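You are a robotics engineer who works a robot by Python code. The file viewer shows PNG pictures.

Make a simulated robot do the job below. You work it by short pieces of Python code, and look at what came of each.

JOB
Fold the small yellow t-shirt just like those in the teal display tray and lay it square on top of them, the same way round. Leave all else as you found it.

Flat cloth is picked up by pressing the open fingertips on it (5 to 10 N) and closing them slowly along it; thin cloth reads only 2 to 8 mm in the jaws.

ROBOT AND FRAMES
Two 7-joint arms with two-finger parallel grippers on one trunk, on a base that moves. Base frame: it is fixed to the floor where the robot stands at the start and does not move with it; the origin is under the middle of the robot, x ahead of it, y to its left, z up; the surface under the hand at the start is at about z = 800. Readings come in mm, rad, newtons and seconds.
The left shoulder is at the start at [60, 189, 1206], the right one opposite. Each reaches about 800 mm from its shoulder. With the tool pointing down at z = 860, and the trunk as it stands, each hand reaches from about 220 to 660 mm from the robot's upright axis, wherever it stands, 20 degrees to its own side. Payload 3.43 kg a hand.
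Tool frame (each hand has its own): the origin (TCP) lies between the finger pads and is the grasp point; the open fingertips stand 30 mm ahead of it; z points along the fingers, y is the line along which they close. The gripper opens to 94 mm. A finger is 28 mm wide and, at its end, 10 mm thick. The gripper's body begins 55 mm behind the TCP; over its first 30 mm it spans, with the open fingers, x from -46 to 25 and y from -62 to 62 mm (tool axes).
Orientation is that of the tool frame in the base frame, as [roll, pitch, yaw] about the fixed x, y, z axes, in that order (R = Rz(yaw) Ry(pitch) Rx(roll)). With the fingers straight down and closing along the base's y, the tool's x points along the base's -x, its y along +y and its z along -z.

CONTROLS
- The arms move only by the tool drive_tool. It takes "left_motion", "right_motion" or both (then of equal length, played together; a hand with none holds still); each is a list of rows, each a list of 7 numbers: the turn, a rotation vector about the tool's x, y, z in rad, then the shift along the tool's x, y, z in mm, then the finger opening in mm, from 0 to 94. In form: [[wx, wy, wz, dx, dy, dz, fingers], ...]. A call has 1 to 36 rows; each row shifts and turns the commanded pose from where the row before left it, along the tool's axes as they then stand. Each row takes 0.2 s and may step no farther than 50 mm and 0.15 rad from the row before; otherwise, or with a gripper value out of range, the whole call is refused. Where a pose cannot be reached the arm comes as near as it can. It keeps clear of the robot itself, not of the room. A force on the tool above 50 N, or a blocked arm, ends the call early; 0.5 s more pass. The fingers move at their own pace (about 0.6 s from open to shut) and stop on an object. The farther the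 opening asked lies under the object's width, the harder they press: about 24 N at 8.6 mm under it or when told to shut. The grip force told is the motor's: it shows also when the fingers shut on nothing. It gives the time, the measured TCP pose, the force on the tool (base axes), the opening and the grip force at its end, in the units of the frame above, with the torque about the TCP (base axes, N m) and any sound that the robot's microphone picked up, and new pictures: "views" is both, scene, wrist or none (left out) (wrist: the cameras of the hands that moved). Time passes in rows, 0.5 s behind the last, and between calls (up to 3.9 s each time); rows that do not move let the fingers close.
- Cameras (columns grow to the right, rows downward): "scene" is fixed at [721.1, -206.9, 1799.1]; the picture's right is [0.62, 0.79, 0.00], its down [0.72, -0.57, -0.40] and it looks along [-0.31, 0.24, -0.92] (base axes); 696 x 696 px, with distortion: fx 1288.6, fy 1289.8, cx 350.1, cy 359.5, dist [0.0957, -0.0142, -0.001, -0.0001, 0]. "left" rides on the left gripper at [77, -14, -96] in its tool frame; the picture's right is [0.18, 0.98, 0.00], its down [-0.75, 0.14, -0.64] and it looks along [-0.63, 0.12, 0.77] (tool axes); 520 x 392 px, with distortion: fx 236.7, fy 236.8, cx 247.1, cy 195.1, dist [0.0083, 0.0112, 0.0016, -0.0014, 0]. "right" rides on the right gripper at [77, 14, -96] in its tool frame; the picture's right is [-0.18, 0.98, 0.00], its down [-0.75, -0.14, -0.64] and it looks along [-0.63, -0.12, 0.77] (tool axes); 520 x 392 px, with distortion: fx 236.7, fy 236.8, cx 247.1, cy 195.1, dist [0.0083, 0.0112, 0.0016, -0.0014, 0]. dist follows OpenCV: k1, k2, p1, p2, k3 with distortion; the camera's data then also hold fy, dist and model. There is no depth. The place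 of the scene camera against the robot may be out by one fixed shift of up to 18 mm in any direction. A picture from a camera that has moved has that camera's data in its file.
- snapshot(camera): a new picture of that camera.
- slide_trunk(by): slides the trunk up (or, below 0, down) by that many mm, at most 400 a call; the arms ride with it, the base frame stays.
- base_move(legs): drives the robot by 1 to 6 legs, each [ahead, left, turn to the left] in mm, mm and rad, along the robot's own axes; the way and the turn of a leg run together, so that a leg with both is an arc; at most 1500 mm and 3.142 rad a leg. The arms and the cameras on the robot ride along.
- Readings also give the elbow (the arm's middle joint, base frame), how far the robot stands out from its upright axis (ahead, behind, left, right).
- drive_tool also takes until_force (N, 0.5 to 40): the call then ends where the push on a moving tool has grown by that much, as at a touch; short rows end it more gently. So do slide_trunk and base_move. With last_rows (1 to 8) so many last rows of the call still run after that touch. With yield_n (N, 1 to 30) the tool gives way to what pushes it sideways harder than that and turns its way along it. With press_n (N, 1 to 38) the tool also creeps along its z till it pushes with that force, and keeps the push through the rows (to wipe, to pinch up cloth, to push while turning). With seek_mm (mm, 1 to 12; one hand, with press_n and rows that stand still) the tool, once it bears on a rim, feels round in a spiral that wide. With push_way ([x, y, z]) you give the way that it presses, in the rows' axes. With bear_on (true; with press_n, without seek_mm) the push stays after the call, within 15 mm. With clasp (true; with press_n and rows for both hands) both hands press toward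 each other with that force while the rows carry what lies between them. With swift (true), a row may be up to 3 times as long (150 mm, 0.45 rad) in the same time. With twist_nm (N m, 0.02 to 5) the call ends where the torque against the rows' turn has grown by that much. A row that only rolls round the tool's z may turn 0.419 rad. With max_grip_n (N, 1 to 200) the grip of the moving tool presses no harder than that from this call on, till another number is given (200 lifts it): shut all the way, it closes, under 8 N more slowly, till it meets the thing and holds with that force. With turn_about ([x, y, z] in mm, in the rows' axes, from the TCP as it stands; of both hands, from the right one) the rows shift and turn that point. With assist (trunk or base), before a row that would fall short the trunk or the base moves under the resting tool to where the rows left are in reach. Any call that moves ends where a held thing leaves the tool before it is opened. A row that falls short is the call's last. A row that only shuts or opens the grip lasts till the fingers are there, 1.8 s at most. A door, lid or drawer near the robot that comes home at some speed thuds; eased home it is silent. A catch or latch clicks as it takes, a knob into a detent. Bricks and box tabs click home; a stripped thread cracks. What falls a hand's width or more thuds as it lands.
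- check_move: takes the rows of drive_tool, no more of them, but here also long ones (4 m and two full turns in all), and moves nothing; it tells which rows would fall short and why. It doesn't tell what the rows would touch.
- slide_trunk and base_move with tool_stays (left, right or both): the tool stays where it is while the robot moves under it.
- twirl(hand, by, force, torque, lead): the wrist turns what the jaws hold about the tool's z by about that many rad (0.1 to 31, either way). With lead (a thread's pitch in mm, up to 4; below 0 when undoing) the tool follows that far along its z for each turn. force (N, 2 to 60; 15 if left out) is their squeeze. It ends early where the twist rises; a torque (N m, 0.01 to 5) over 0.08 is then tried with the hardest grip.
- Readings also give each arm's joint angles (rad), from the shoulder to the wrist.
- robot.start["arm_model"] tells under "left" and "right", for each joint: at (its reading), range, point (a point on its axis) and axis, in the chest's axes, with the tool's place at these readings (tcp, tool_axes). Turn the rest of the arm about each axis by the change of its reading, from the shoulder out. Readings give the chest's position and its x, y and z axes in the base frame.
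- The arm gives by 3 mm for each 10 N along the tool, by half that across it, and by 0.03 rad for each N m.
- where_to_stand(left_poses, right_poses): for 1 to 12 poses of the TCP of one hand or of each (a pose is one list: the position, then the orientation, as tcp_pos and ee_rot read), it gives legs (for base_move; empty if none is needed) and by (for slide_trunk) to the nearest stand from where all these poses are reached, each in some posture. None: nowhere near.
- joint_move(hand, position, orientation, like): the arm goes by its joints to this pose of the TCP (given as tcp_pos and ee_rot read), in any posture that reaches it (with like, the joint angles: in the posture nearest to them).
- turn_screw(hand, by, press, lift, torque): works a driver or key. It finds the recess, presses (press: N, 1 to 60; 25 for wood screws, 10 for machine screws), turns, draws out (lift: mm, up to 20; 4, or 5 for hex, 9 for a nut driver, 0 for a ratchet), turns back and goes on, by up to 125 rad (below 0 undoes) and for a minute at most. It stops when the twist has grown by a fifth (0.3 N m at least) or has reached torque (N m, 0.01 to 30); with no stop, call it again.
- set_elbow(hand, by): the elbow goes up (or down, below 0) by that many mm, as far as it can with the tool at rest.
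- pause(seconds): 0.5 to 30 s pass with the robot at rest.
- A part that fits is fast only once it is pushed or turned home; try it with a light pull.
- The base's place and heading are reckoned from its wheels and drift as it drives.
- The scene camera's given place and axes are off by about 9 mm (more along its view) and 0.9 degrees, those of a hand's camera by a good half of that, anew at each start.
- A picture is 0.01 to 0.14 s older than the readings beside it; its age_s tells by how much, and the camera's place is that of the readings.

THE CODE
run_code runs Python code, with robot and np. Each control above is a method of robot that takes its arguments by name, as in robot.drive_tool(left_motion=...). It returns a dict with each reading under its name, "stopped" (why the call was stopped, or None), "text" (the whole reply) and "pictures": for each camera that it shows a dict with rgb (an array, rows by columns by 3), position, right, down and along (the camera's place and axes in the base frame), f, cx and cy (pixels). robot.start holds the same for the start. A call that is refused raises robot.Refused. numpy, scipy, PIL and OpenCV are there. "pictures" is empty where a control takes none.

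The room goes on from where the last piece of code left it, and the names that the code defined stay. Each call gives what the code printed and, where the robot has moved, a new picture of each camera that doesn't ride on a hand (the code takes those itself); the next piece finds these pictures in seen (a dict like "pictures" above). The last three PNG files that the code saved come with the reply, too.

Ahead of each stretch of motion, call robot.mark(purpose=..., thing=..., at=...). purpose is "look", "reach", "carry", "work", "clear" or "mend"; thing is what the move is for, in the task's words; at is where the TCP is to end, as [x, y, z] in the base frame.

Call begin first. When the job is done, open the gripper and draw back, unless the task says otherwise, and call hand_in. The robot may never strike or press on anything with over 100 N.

Request:
begin()

```text
The code runs in /workdir/runs/start0.
time_s: 0.0
left_tcp_pos: [385.5, 145.9, 977.1]
left_ee_rot: [3.142, -0.005, 3.138]
left_contact_force: [0.0, 0.0, 0.0]
left_ft_torque: [0.0, 0.0, 0.0]
left_grip_width: 94.1
left_finger_force: 0.1
left_joint angles: [-0.131, 0.412, 0.457, 1.943, 0.002, 0.335, 0.126]
left_elbow: [265.0, 162.1, 1428.2]
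right_tcp_pos: [337.1, -105.7, 938.7]
right_ee_rot: [3.142, 0.0, 3.133]
right_contact_force: [0.0, 0.0, 0.0]
right_ft_torque: [0.0, 0.0, 0.0]
right_grip_width: 94.1
right_finger_force: 0.1
right_joint angles: [-0.293, 0.435, 0.555, 2.023, -0.002, 0.129, 0.304]
right_elbow: [269.1, -126.2, 1408.0]
trunk travel left (down, up): [-778.0, 212.0]
robot x, y, heading: [0.4, -1.1, 0.002]
stands out: [430.0, 230.0, 260.0, 270.0]
chest position: [1.6, 0.1, 1205.8]
chest axes: [[1.0, 0.0, -0.0015], [0.0, 1.0, -0.0002], [0.0015, 0.0002, 1.0]]
at 0 s; pictures: scene
```

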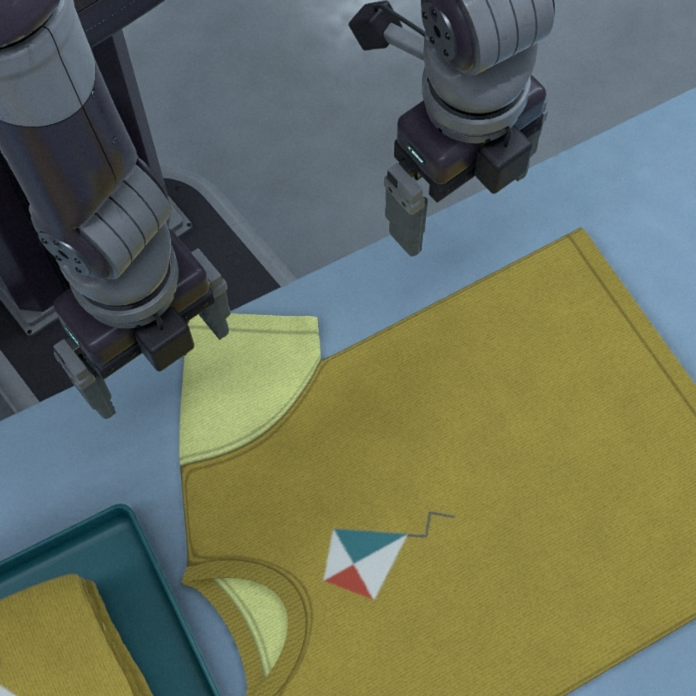

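```python
from PIL import Image
import cv2, json
print(robot.start.keys())
print({k:v for k,v in robot.start.items() if k not in('pictures','text')})
def save(p,name,s=1):
    im=Image.fromarray(p['rgb'])
    if s!=1: im=im.resize((int(im.width*s),int(im.height*s)),Image.LANCZOS)
    im.save(name)
P0={}
for c in ['left','right','scene']:
    r=robot.snapshot(camera=c)
    P0[c]=r['pictures'][c]
    print(c,{k:v for k,v in P0[c].items() if k!='rgb'})
save(P0['left'],'l.png',2);save(P0['right'],'r.png',2);save(P0['scene'],'s.png',1.5)
```

```text
dict_keys(['stopped', 'text', 'time_s', 'left_tcp_pos', 'left_ee_rot', 'left_contact_force', 'left_ft_torque', 'left_grip_width', 'left_finger_force', 'left_joint angles', 'left_elbow', 'right_tcp_pos', 'right_ee_rot', 'right_contact_force', 'right_ft_torque', 'right_grip_width', 'right_finger_force', 'right_joint angles', 'right_elbow', 'trunk travel left (down, up)', 'robot x, y, heading', 'stands out', 'chest position', 'chest axes', 'pictures', 'arm_model'])
{'stopped': None, 'time_s': 0.0, 'left_tcp_pos': [385.5, 145.9, 977.1], 'left_ee_rot': [3.142, -0.005, 3.138], 'left_contact_force': [0.0, 0.0, 0.0], 'left_ft_torque': [0.0, 0.0, 0.0], 'left_grip_width': 94.1, 'left_finger_force': 0.1, 'left_joint angles': [-0.131, 0.412, 0.457, 1.943, 0.002, 0.335, 0.126], 'left_elbow': [265.0, 162.1, 1428.2], 'right_tcp_pos': [337.1, -105.7, 938.7], 'right_ee_rot': [3.142, 0.0, 3.133], 'right_contact_force': [0.0, 0.0, 0.0], 'right_ft_torque': [0.0, 0.0, 0.0], 'right_grip_width': 94.1, 'right_finger_force': 0.1, 'right_joint angles': [-0.293, 0.435, 0.555, 2.023, -0.002, 0.129, 0.304], 'right_elbow': [269.1, -126.2, 1408.0], 'trunk travel left (down, up)': [-778.0, 212.0], 'robot x, y, heading': [0.4, -1.1, 0.002], 'stands out': [430.0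, 230.0, 260.0, 270.0], 'chest position': [1.6, 0.1, 1205.8], 'chest axes': [[1.0, 0.0, -0.0015], [0.0, 1.0, -0.0002], [0.0015, 0.0002, 1.0]], 'arm_model': {'left': {'at': [-0.13142, 0.41103, 0.45763, 1.94185, 0.00209, 0.33528, 0.12619], 'range': [[-2.25147, 2.25147], [-0.31416, 2.70526], [-0.45379, 1.65806], [0.03491, 2.56563], [-2.86234, 2.86234], [-2.00713, 0.95993], [-3.00197, 3.00197]], 'point': [[58.3, 188.7, -99.5], [58.2, 188.6, 0.5], [120.9, 180.3, 146.1], [263.1, 161.5, 222.4], [323.6, 153.5, 151.9], [383.2, 145.7, -21.9], [383.0, 145.7, -91.9]], 'axis': [[-0.0015, -0.0002, 1.0], [0.1311, 0.9914, 0.0004], [0.1311, 0.9914, 0.0004], [0.1311, 0.9914, 0.0004], [-0.3238, 0.0425, 0.9452], [0.1291, 0.9916, -0.0003], [0.0026, 0.0, 1.0]], 'slides': [False, False, False, False, False, False, False], 'tcp': [382.6, 145.7, -226.9], 'tool_axes': [[-1.0, 0.0032, 0.0026], [0.0032, 1.0, 0.0], [-0.0026, 0.0, -1.0]]}, 'right': {'at': [-0.29304, 0.43389, 0.55519, 2.02319, -0.00227, 0.12846, 0.30334], 'range': [[-2.25147, 2.25147], [-0.31416, 2.70526], [-0.45379, 1.65806], [0.03491, 2.56563], [-2.86234, 2.86234], [-2.00713, 0.95993], [-3.00197, 3.00197]], 'point': [[58.3, -189.0, -99.5], [58.2, -189.0, 0.5], [121.9, -169.8, 144.6], [267.0, -125.9, 203.1], [310.8, -112.8, 121.8], [333.7, -105.9, -60.5], [333.9, -105.9, -130.5]], 'axis': [[0.0015, 0.0002, -1.0], [-0.2889, 0.9574, -0.0003], [-0.2889, 0.9574, -0.0003], [-0.2889, 0.9574, -0.0003], [0.125, 0.0374, -0.9914], [-0.291, 0.9567, -0.0006], [0.0026, 0.0002, -1.0]], 'slides': [False, False, False, False, False, False, False], 'tcp': [334.3, -105.8, -265.5], 'tool_axes': [[-1.0, 0.0081, -0.0026], [0.0081, 1.0, 0.0002], [0.0026, 0.0002, -1.0]]}}}
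left {'position': array([ 308.9,  133.3, 1074.2]), 'right': array([-1.796e-01,  9.837e-01,  7.000e-04]), 'down': array([0.7577, 0.1378, 0.638 ]), 'along': array([ 0.6275,  0.1151, -0.7701]), 'f': 236.7, 'cx': 247.1, 'cy': 195.1, 'fy': 236.8, 'dist': array([ 0.0083,  0.0112,  0.0016, -0.0014,  0.    ]), 'model': 'radial', 'age_s': 0.032}
right {'position': array([ 260.9,  -91.1, 1034.9]), 'right': array([ 1.935e-01,  9.811e-01, -1.000e-04]), 'down': array([ 0.7524, -0.1483,  0.6418]), 'along': array([ 0.6296, -0.1243, -0.7669]), 'f': 236.7, 'cx': 247.1, 'cy': 195.1, 'fy': 236.8, 'dist': array([ 0.0083,  0.0112,  0.0016, -0.0014,  0.    ]), 'model': 'radial', 'age_s': 0.028}
scene {'position': array([ 721.1, -206.9, 1799.1]), 'right': array([0.6185, 0.7858, 0.    ]), 'down': array([ 0.7215, -0.5679, -0.3962]), 'along': array([-0.3113,  0.245 , -0.9182]), 'f': 1288.6, 'cx': 350.1, 'cy': 359.5, 'fy': 1289.8, 'dist': array([ 0.0957, -0.0142, -0.001 , -0.0001,  0.    ]), 'model': 'radial', 'age_s': 0.042}
at 0 s; pictures: l.png, r.png, s.png
```

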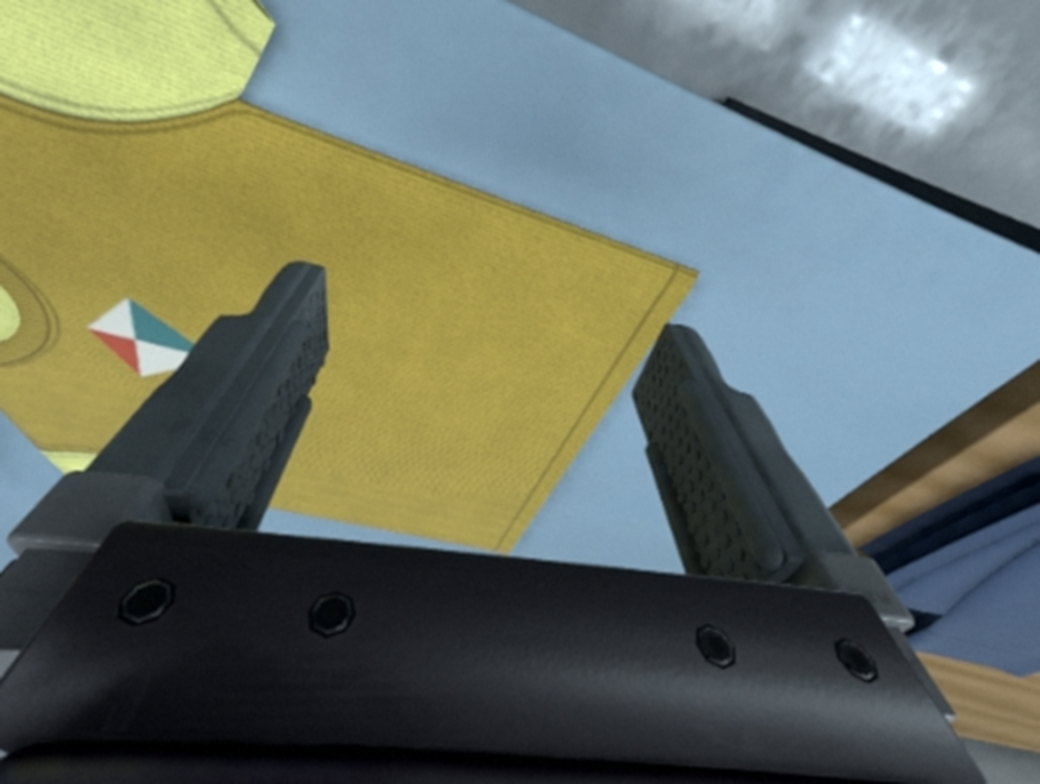

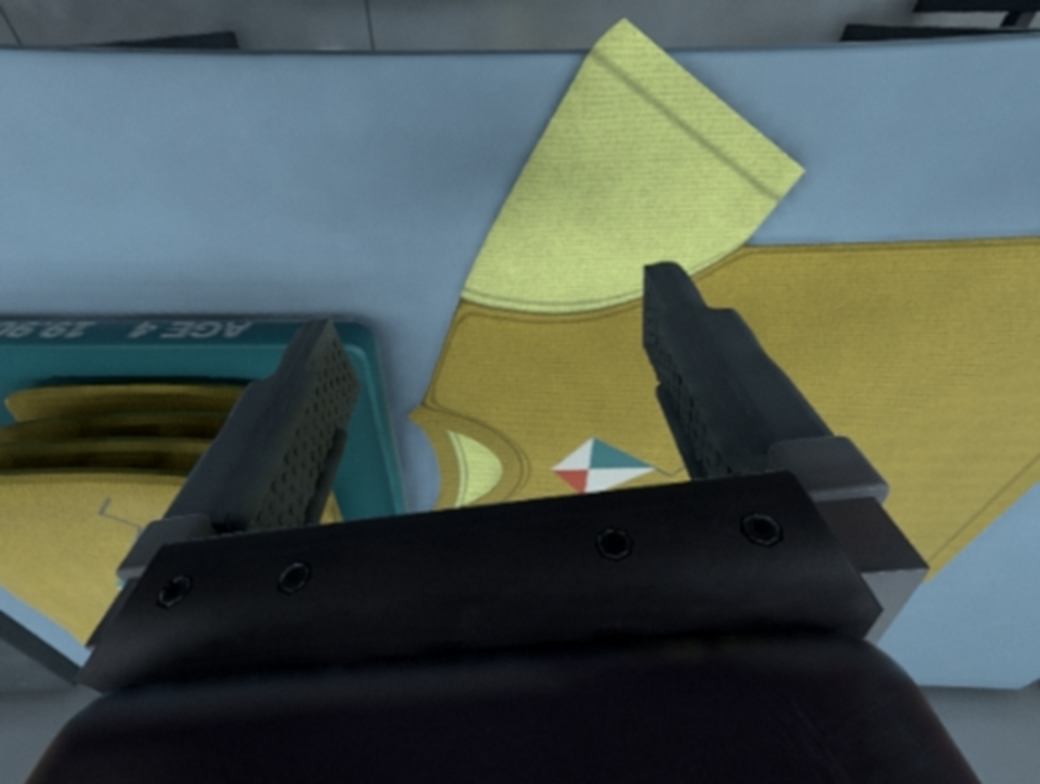

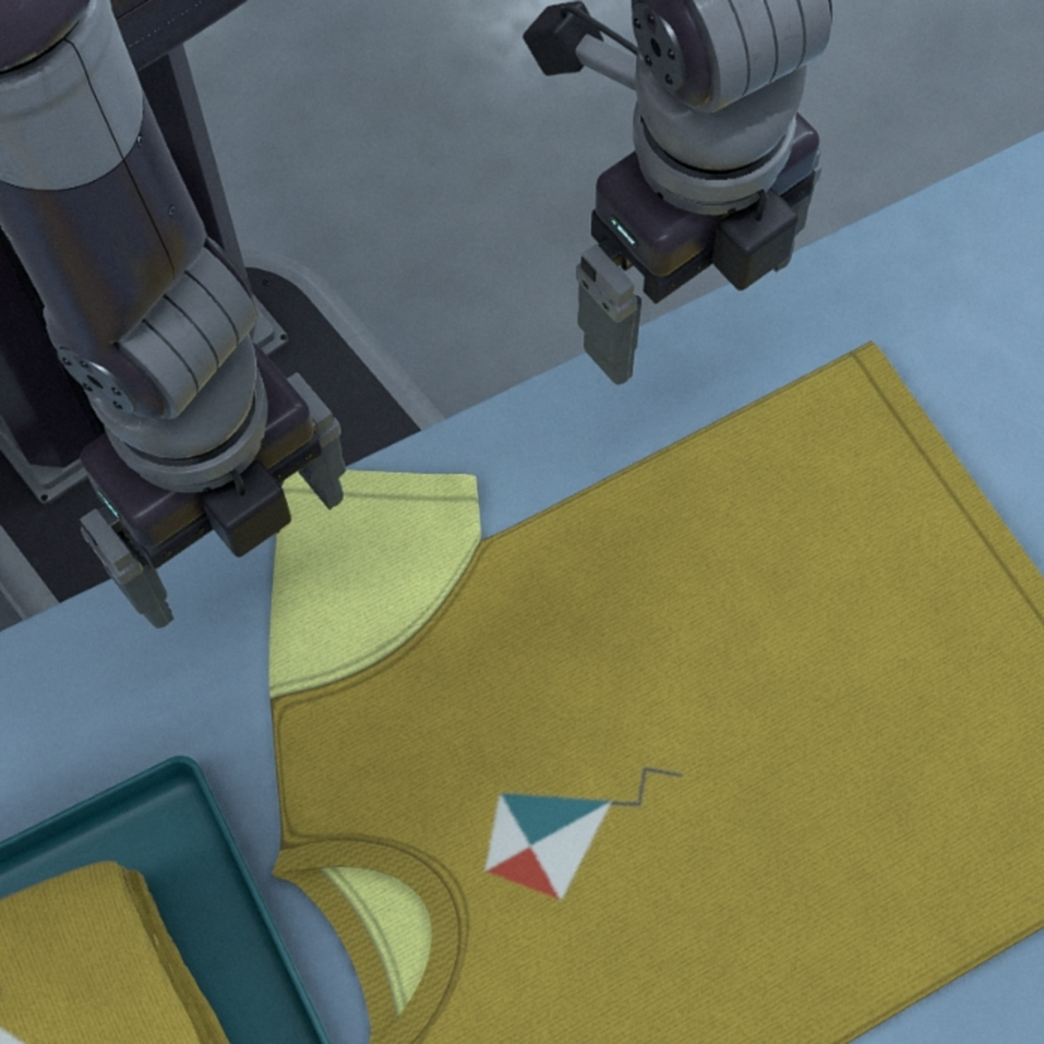

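```python
from scipy.spatial.transform import Rotation as Rot
from PIL import ImageDraw
def cam(p):
    R=np.array([p['right'],p['down'],p['along']],float)
    K=np.array([[p['f'],0,p['cx']],[0,p.get('fy',p['f']),p['cy']],[0,0,1]],float)
    return R,np.array(p['position'],float),K,np.array(p['dist'],float)
def proj(p,X):
    R,C,K,d=cam(p)
    X=np.asarray(X,float); sh=X.shape[:-1]
    Y=(X.reshape(-1,3)-C)@R.T
    z=Y[:,2]; x=Y[:,0]/z;y=Y[:,1]/z
    r2=x*x+y*y
    k=1+d[0]*r2+d[1]*r2**2+d[4]*r2**3
    xd=x*k+2*d[2]*x*y+d[3]*(r2+2*x*x); yd=y*k+d[2]*(r2+2*y*y)+2*d[3]*x*y
    u=K[0,0]*xd+K[0,2];v=K[1,1]*yd+K[1,2]
    u[(z<=1)|(r2>4)]=-1e4
    return np.stack([u,v],-1).reshape(*sh,2)
def ray(p,uv):
    R,C,K,d=cam(p)
    n=cv2.undistortPoints(np.array(uv,float).reshape(-1,1,2),K,d).reshape(-1,2)
    D=np.c_[n,np.ones(len(n))]@R
    return C,D/np.linalg.norm(D,axis=1,keepdims=True)
def onz(p,uv,z=800):
    C,D=ray(p,uv)
    return (C+D*((z-C[2])/D[:,2:3])).squeeze()
def tri(*pairs):
    A=np.zeros((3,3));b=np.zeros(3);L=[]
    for p,uv in pairs:
        C,D=ray(p,uv);D=D[0];M=np.eye(3)-np.outer(D,D);A+=M;b+=M@C;L.append((M,C))
    X=np.linalg.solve(A,b)
    return X,[float(np.linalg.norm(M@(X-C))) for M,C in L]
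def ortho(p,name=None,z=800,xr=(200,850),yr=(-550,500),s=1.0,grid=50):
    # top view: up=+x, left=+y
    xs=np.arange(xr[1],xr[0],-1/s);ys=np.arange(yr[1],yr[0],-1/s)
    X,Y=np.meshgrid(xs,ys,indexing='ij')
    uv=proj(p,np.stack([X,Y,np.full_like(X,z)],-1)).astype(np.float32)
    im=cv2.remap(p['rgb'],uv[...,0],uv[...,1],cv2.INTER_CUBIC)
    I=Image.fromarray(im)
    if grid:
        d=ImageDraw.Draw(I,'RGBA')
        for x in range(int(np.ceil(xr[0]/grid))*grid,xr[1],grid):
            v=(xr[1]-x)*s;d.line([(0,v),(I.width,v)],fill=(255,255,255,60));d.text((2,v),str(x),fill=(255,80,80,255))
        for y in range(int(np.ceil(yr[0]/grid))*grid,yr[1],grid):
            u=(yr[1]-y)*s;d.line([(u,0),(u,I.height)],fill=(255,255,255,60));d.text((u+1,2),str(y),fill=(255,80,80,255))
    if name:I.save(name)
    return I
ortho(P0['scene'],'os.png');ortho(P0['left'],'ol.png');ortho(P0['right'],'or.png')
```

```text
at 0 s; pictures: os.png, ol.png, or.png
```

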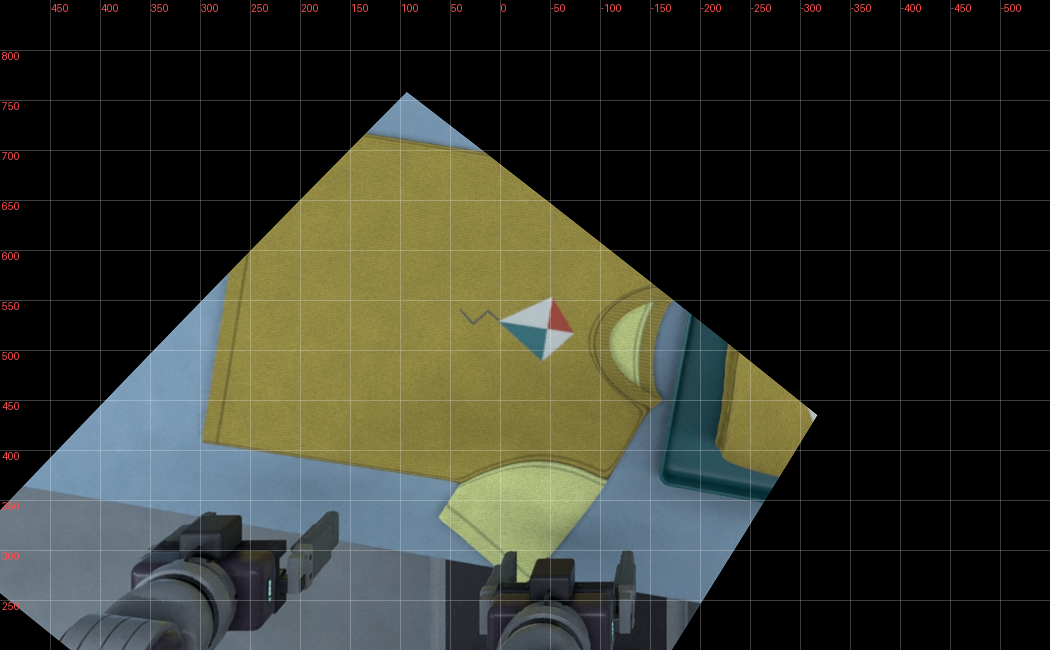

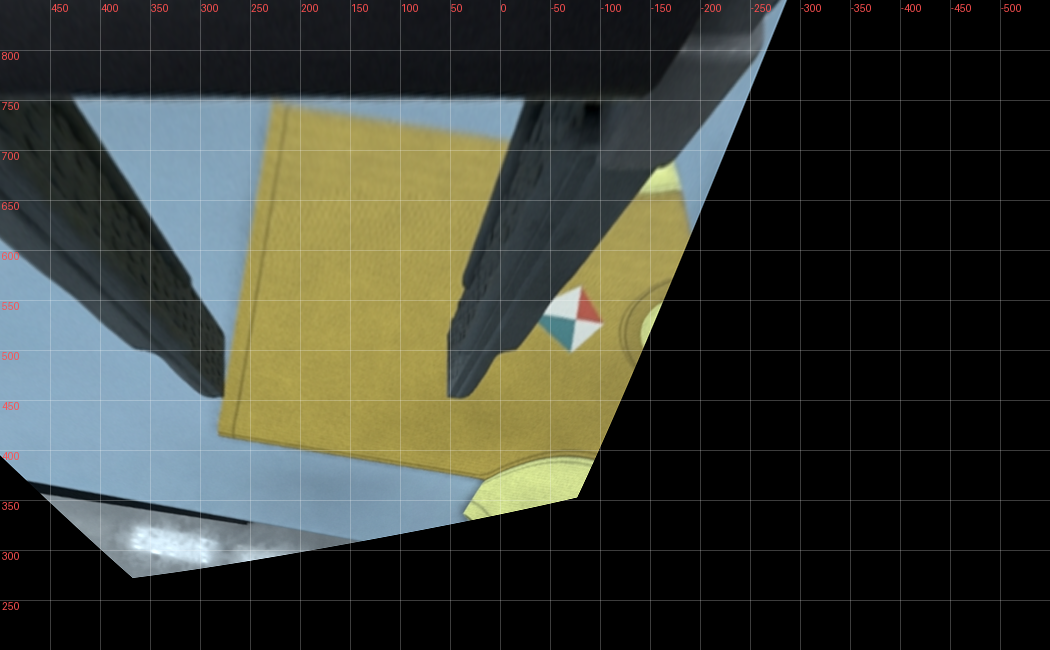

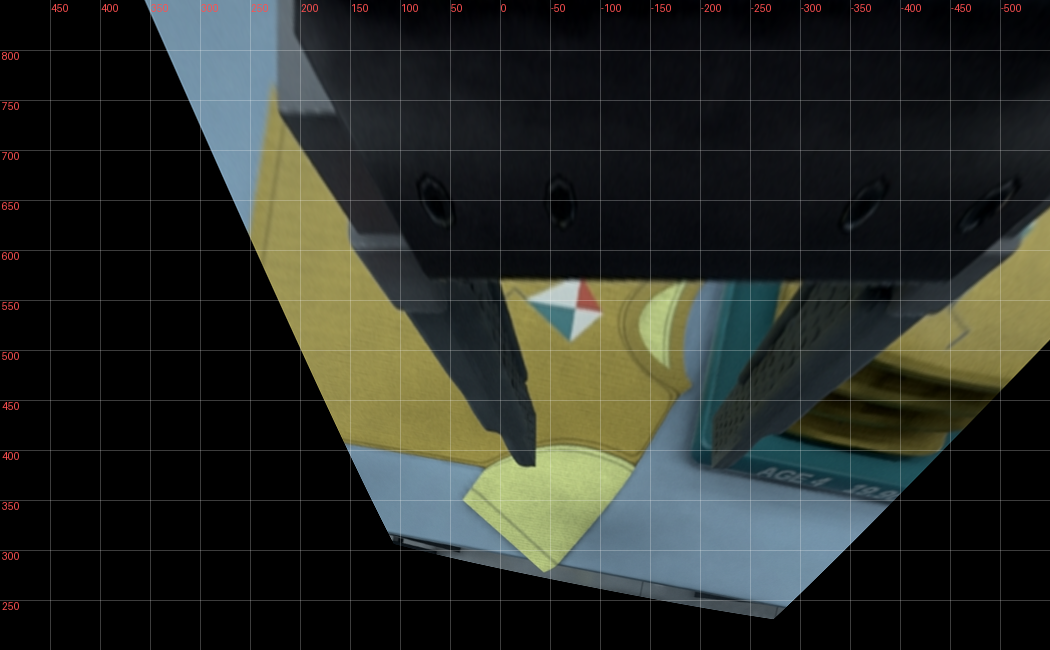

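```python
from scipy.spatial.transform import Slerp
last=dict(robot.start)
def upd(r):
    for k,v in r.items():
        if k not in('pictures',): last[k]=v
    return r
def pose(h):
    return np.array(last[h+'_tcp_pos'],float),Rot.from_euler('xyz',last[h+'_ee_rot'])
R0=Rot.from_euler('xyz',[np.pi,0,np.pi])
def ori(yaw=0,pitch=0,roll=0):
    # deg. yaw about base z; pitch>0 tips the fingers forward (along yawed x); roll>0 tips fingers toward yawed +y
    return Rot.from_euler('z',yaw,degrees=True)*Rot.from_euler('y',-pitch,degrees=True)*Rot.from_euler('x',roll,degrees=True)*R0
def rows_from(p0,r0,poses):
    rows=[];p=np.array(p0,float);r=r0
    for (q,s,g) in poses:
        w=(r.inv()*s).as_rotvec();d=r.inv().apply(np.array(q,float)-p)
        rows.append([*map(float,w),*map(float,d),float(g)]);p=np.array(q,float);r=s
    return rows
def line(p0,r0,p1,r1,g0,g1=None,n=None,step=40,astep=0.12,ease=True):
    p0=np.array(p0,float);p1=np.array(p1,float)
    if g1 is None:g1=g0
    if n is None:
        f=1.25 if ease else 1
        n=max(1,int(np.ceil(f*np.linalg.norm(p1-p0)/step)),int(np.ceil(f*(r0.inv()*r1).magnitude()/astep)))
    sl=Slerp([0,1],Rot.concatenate([r0,r1]));out=[]
    for i in range(1,n+1):
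        t=i/n
        if ease:t=0.5*t+0.5*(3*t*t-2*t**3)
        out.append((p0+(p1-p0)*t,sl(min(t,1)),g0+(g1-g0)*t))
    return out
def show(r):
    for h in('left','right'):
        print(h,r[h+'_tcp_pos'],r[h+'_ee_rot'],'F',r[h+'_contact_force'],'w',r[h+'_grip_width'],r[h+'_finger_force'])
    print('t',r['time_s'],'stopped',r['stopped'])
p,r=pose('right')
tgt=[400,-300,1090]
rows=rows_from(p,r,line(p,r,tgt,ori(-10,-8),94))
print(len(rows))
print(robot.check_move(right_motion=rows)['text'])
```

```text
8
every row is in reach
at 0 s; pictures: scene
```

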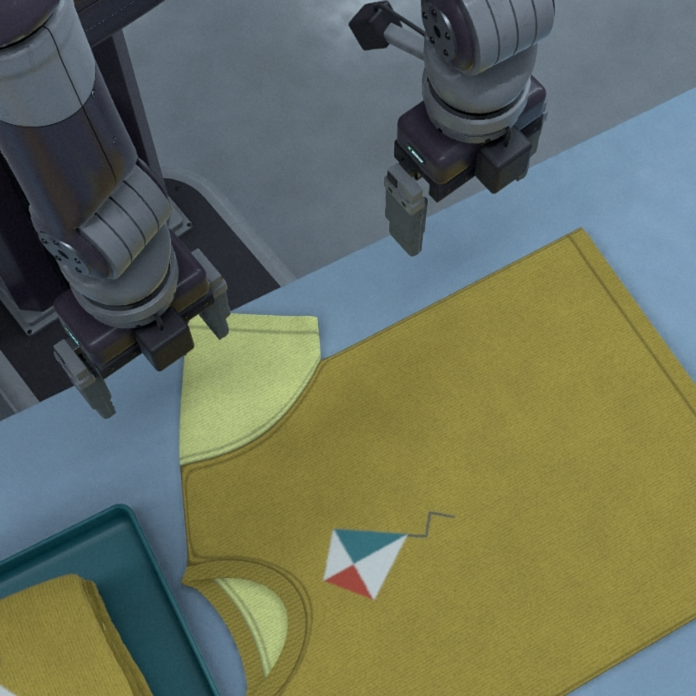

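```python
p,r=pose('right')
tgt=[420,-325,1060]
robot.mark(purpose='look',thing='folded t-shirts in the teal display tray',at=tgt)
rows=rows_from(p,r,line(p,r,tgt,ori(-10,3),94))
r1=upd(robot.drive_tool(right_motion=rows,views='wrist'));show(r1)
P1=r1['pictures']['right']
save(P1,'r.png',2);ortho(P1,'or.png',z=850,xr=(280,750),yr=(-600,-100),s=2)
```

```text
left [385.0, 145.2, 977.6] [3.141, -0.007, 3.138] F [0.0, 0.0, 0.1] w 94.1 0.1
right [420.1, -325.6, 1059.9] [3.139, 0.052, 2.972] F [0.0, 0.2, 0.0] w 94.1 0.0
t 2.4 stopped None
at 2 s; pictures: scene, r.png, or.png
```

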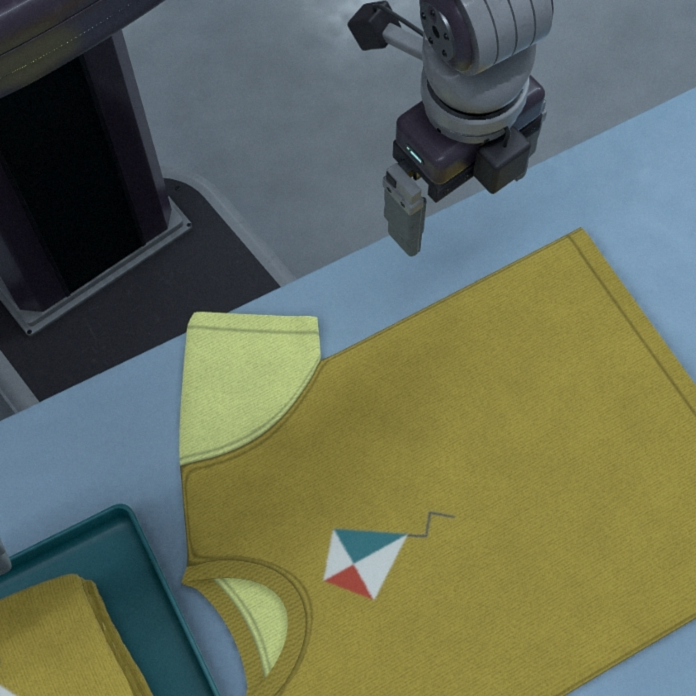

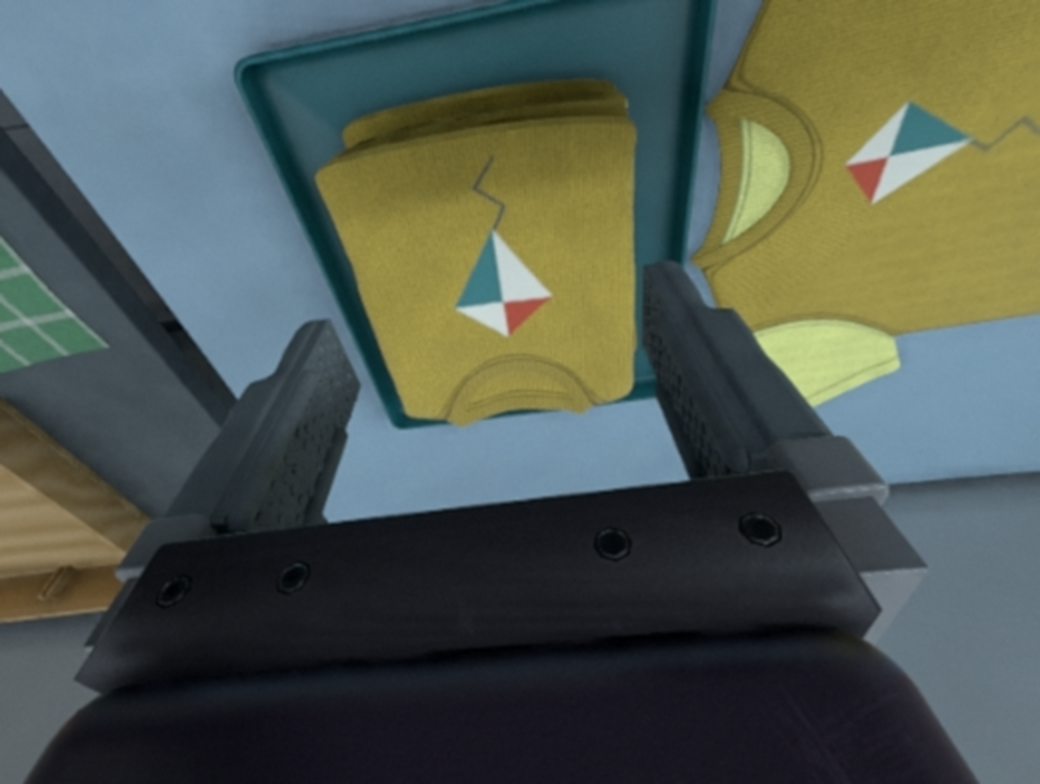

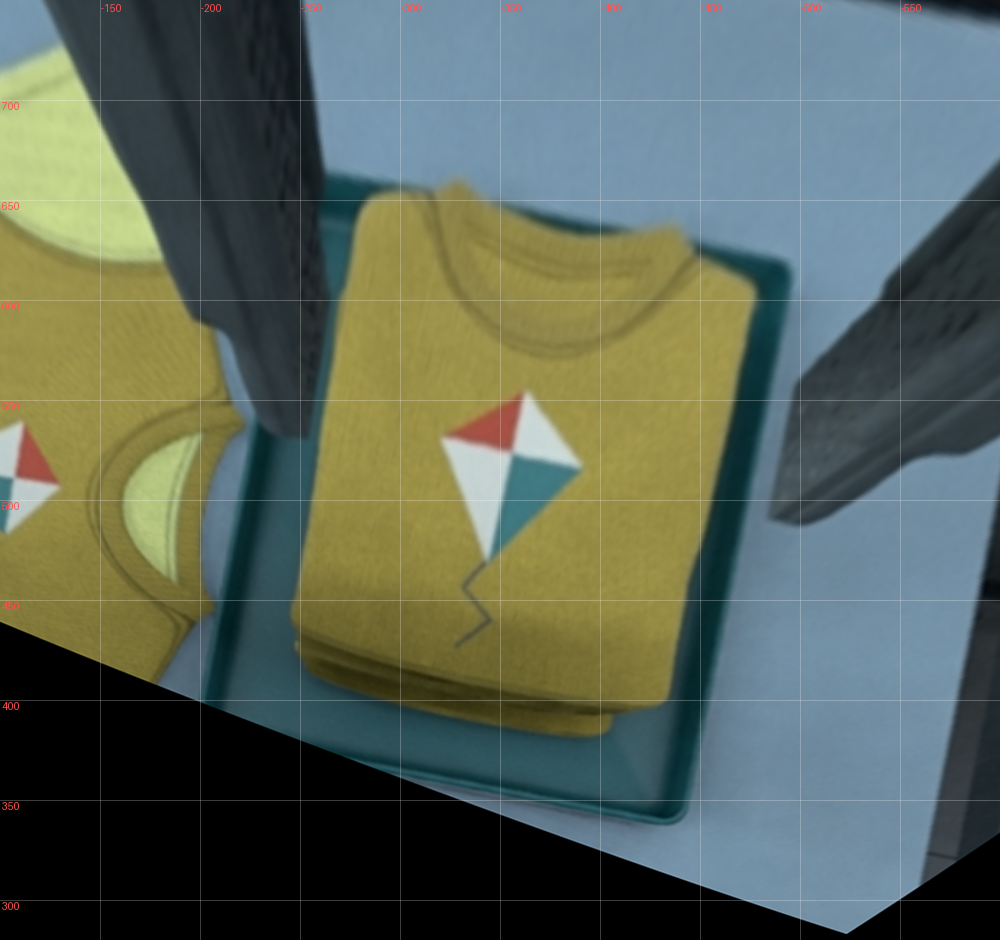

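```python
def crop(p,box,name,s=5,gamma=1.0,grid=0):
    a=p['rgb'][box[1]:box[3],box[0]:box[2]]
    a=(255*(a/255.)**gamma).astype(np.uint8)
    I=Image.fromarray(a).resize((a.shape[1]*s,a.shape[0]*s),Image.BICUBIC)
    if grid:
        d=ImageDraw.Draw(I,'RGBA')
        for u in range(-(-box[0]//grid)*grid,box[2],grid):
            x=(u-box[0]+.5)*s;d.line([(x,0),(x,I.height)],fill=(255,255,255,50));d.text((x+1,1),str(u),fill=(255,0,0,255))
        for v in range(-(-box[1]//grid)*grid,box[3],grid):
            y=(v-box[1]+.5)*s;d.line([(0,y),(I.width,y)],fill=(255,255,255,50));d.text((1,y+1),str(v),fill=(255,0,0,255))
    if name:I.save(name)
    return I
def avg(c,n=6):
    ps=[robot.snapshot(camera=c)['pictures'][c] for i in range(n)]
    q=dict(ps[-1]);q['rgb']=np.mean([p['rgb'] for p in ps],0).round().astype(np.uint8);return q
S1=avg('scene');P1=avg('right');L1=avg('left')
crop(S1,(0,490,230,696),'a.png',5,0.7)
crop(P0['right'],(0,140,220,330),'b.png',5,0.55)
crop(P1,(140,20,340,225),'c.png',5,0.7,grid=20)
```

```text
at 2 s; pictures: a.png, b.png, c.png
```

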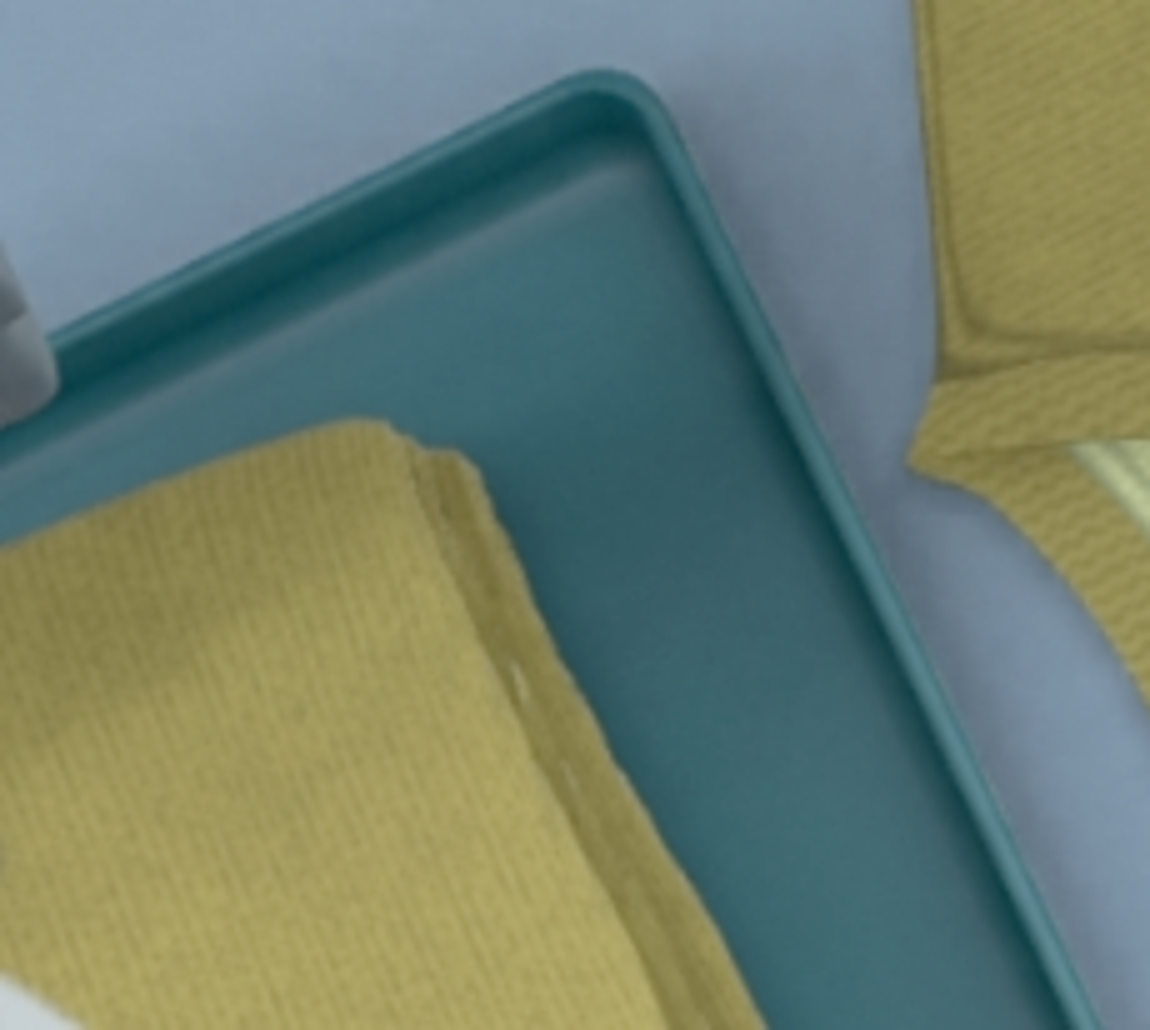

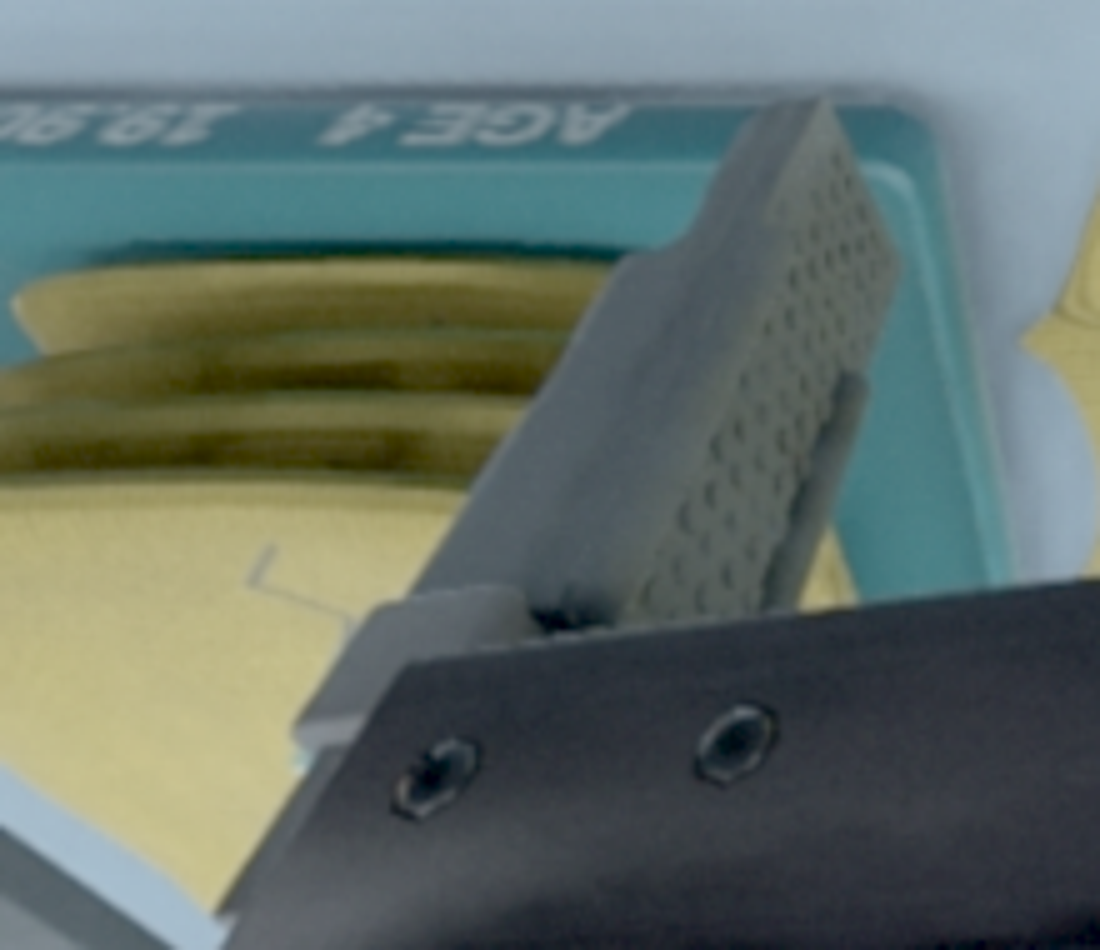

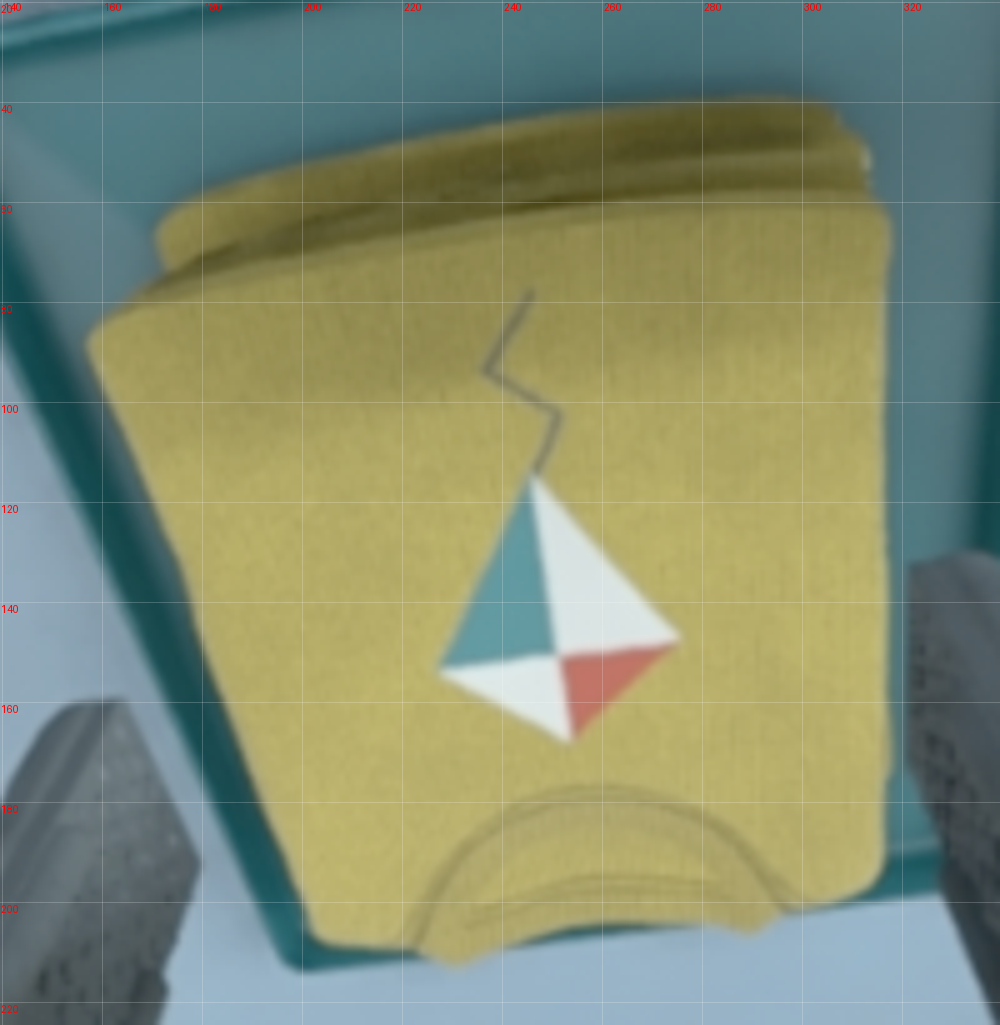

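```python
crop(S1,(160,290,480,696),'a.png',3,0.9,grid=20)
crop(L1,(0,0,370,290),'b.png',3,0.9,grid=20)
crop(P1,(330,0,520,220),'c.png',5,0.9,grid=20)
```

```text
at 2 s; pictures: a.png, b.png, c.png
```

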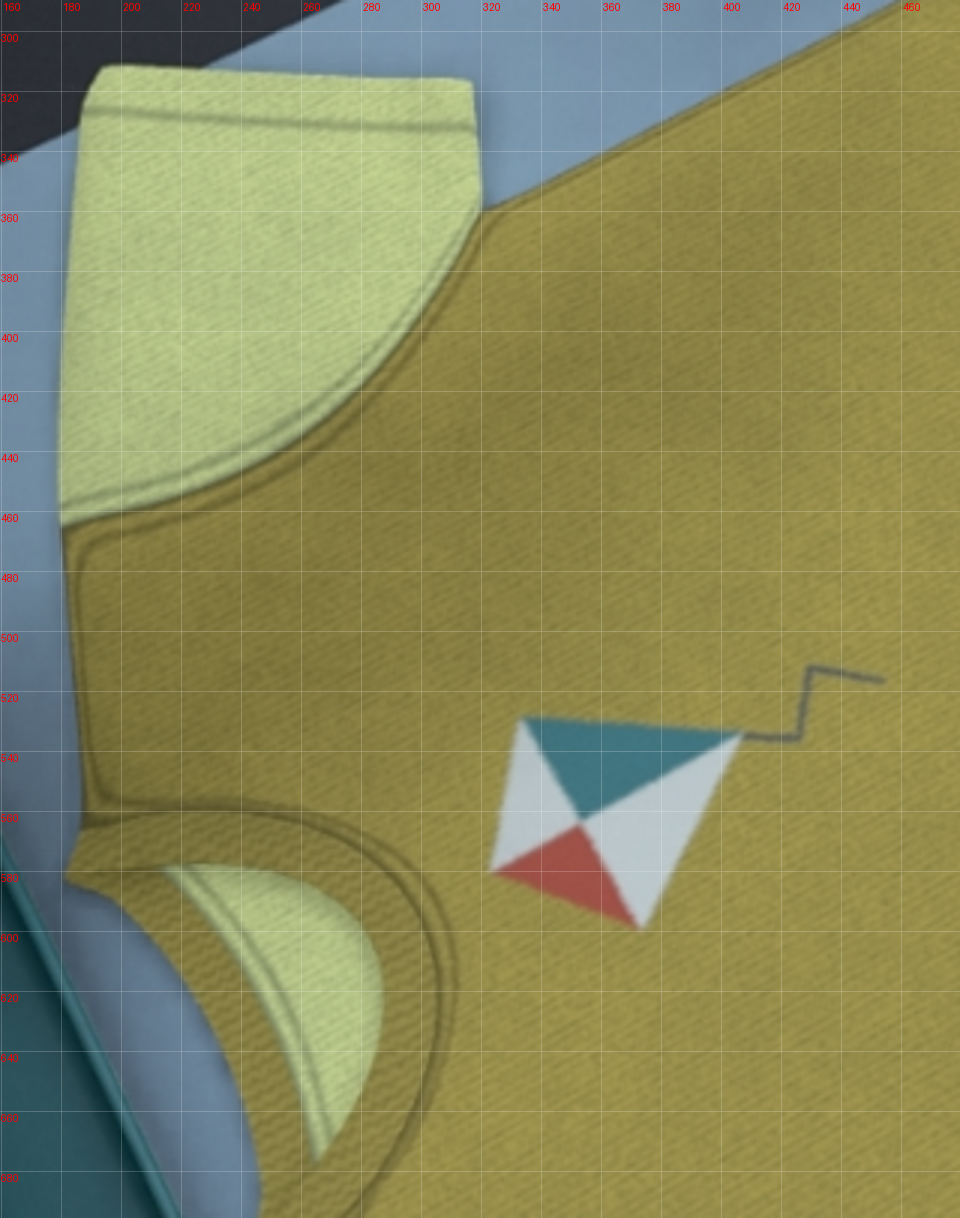

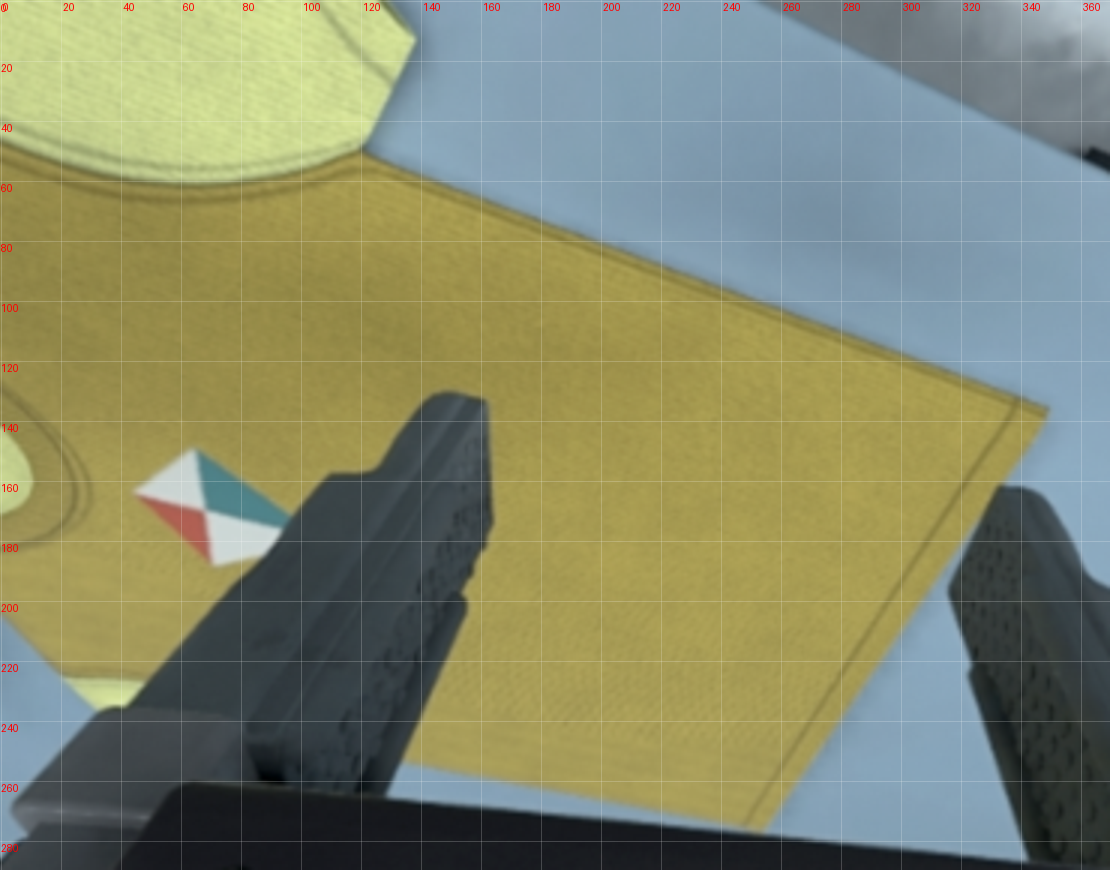

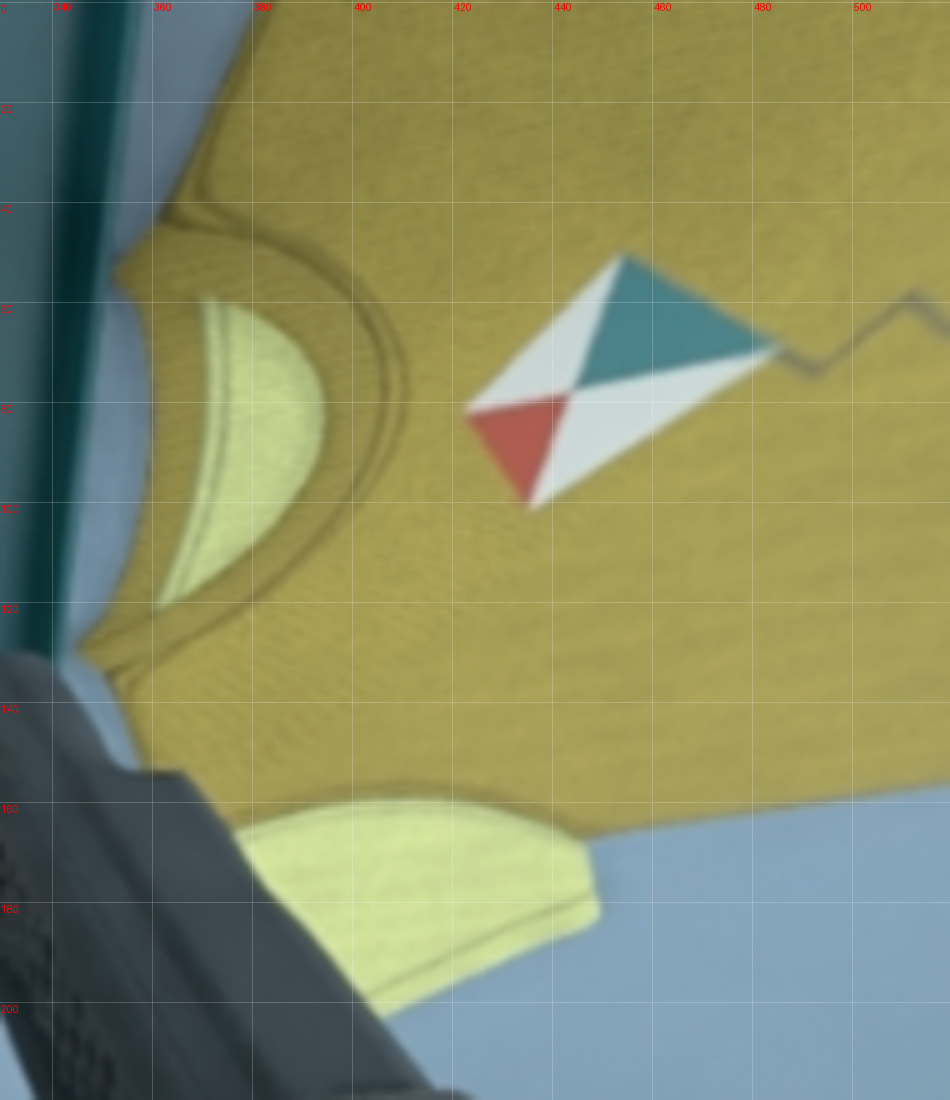

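```python
crop(P0['right'],(190,0,420,260),'a.png',4,0.9,grid=20)
crop(S1,(360,140,696,440),'b.png',3,0.9,grid=20)
crop(P0['scene'],(40,240,260,440),'c.png',4,0.7,grid=20)
```

```text
at 2 s; pictures: a.png, b.png, c.png
```

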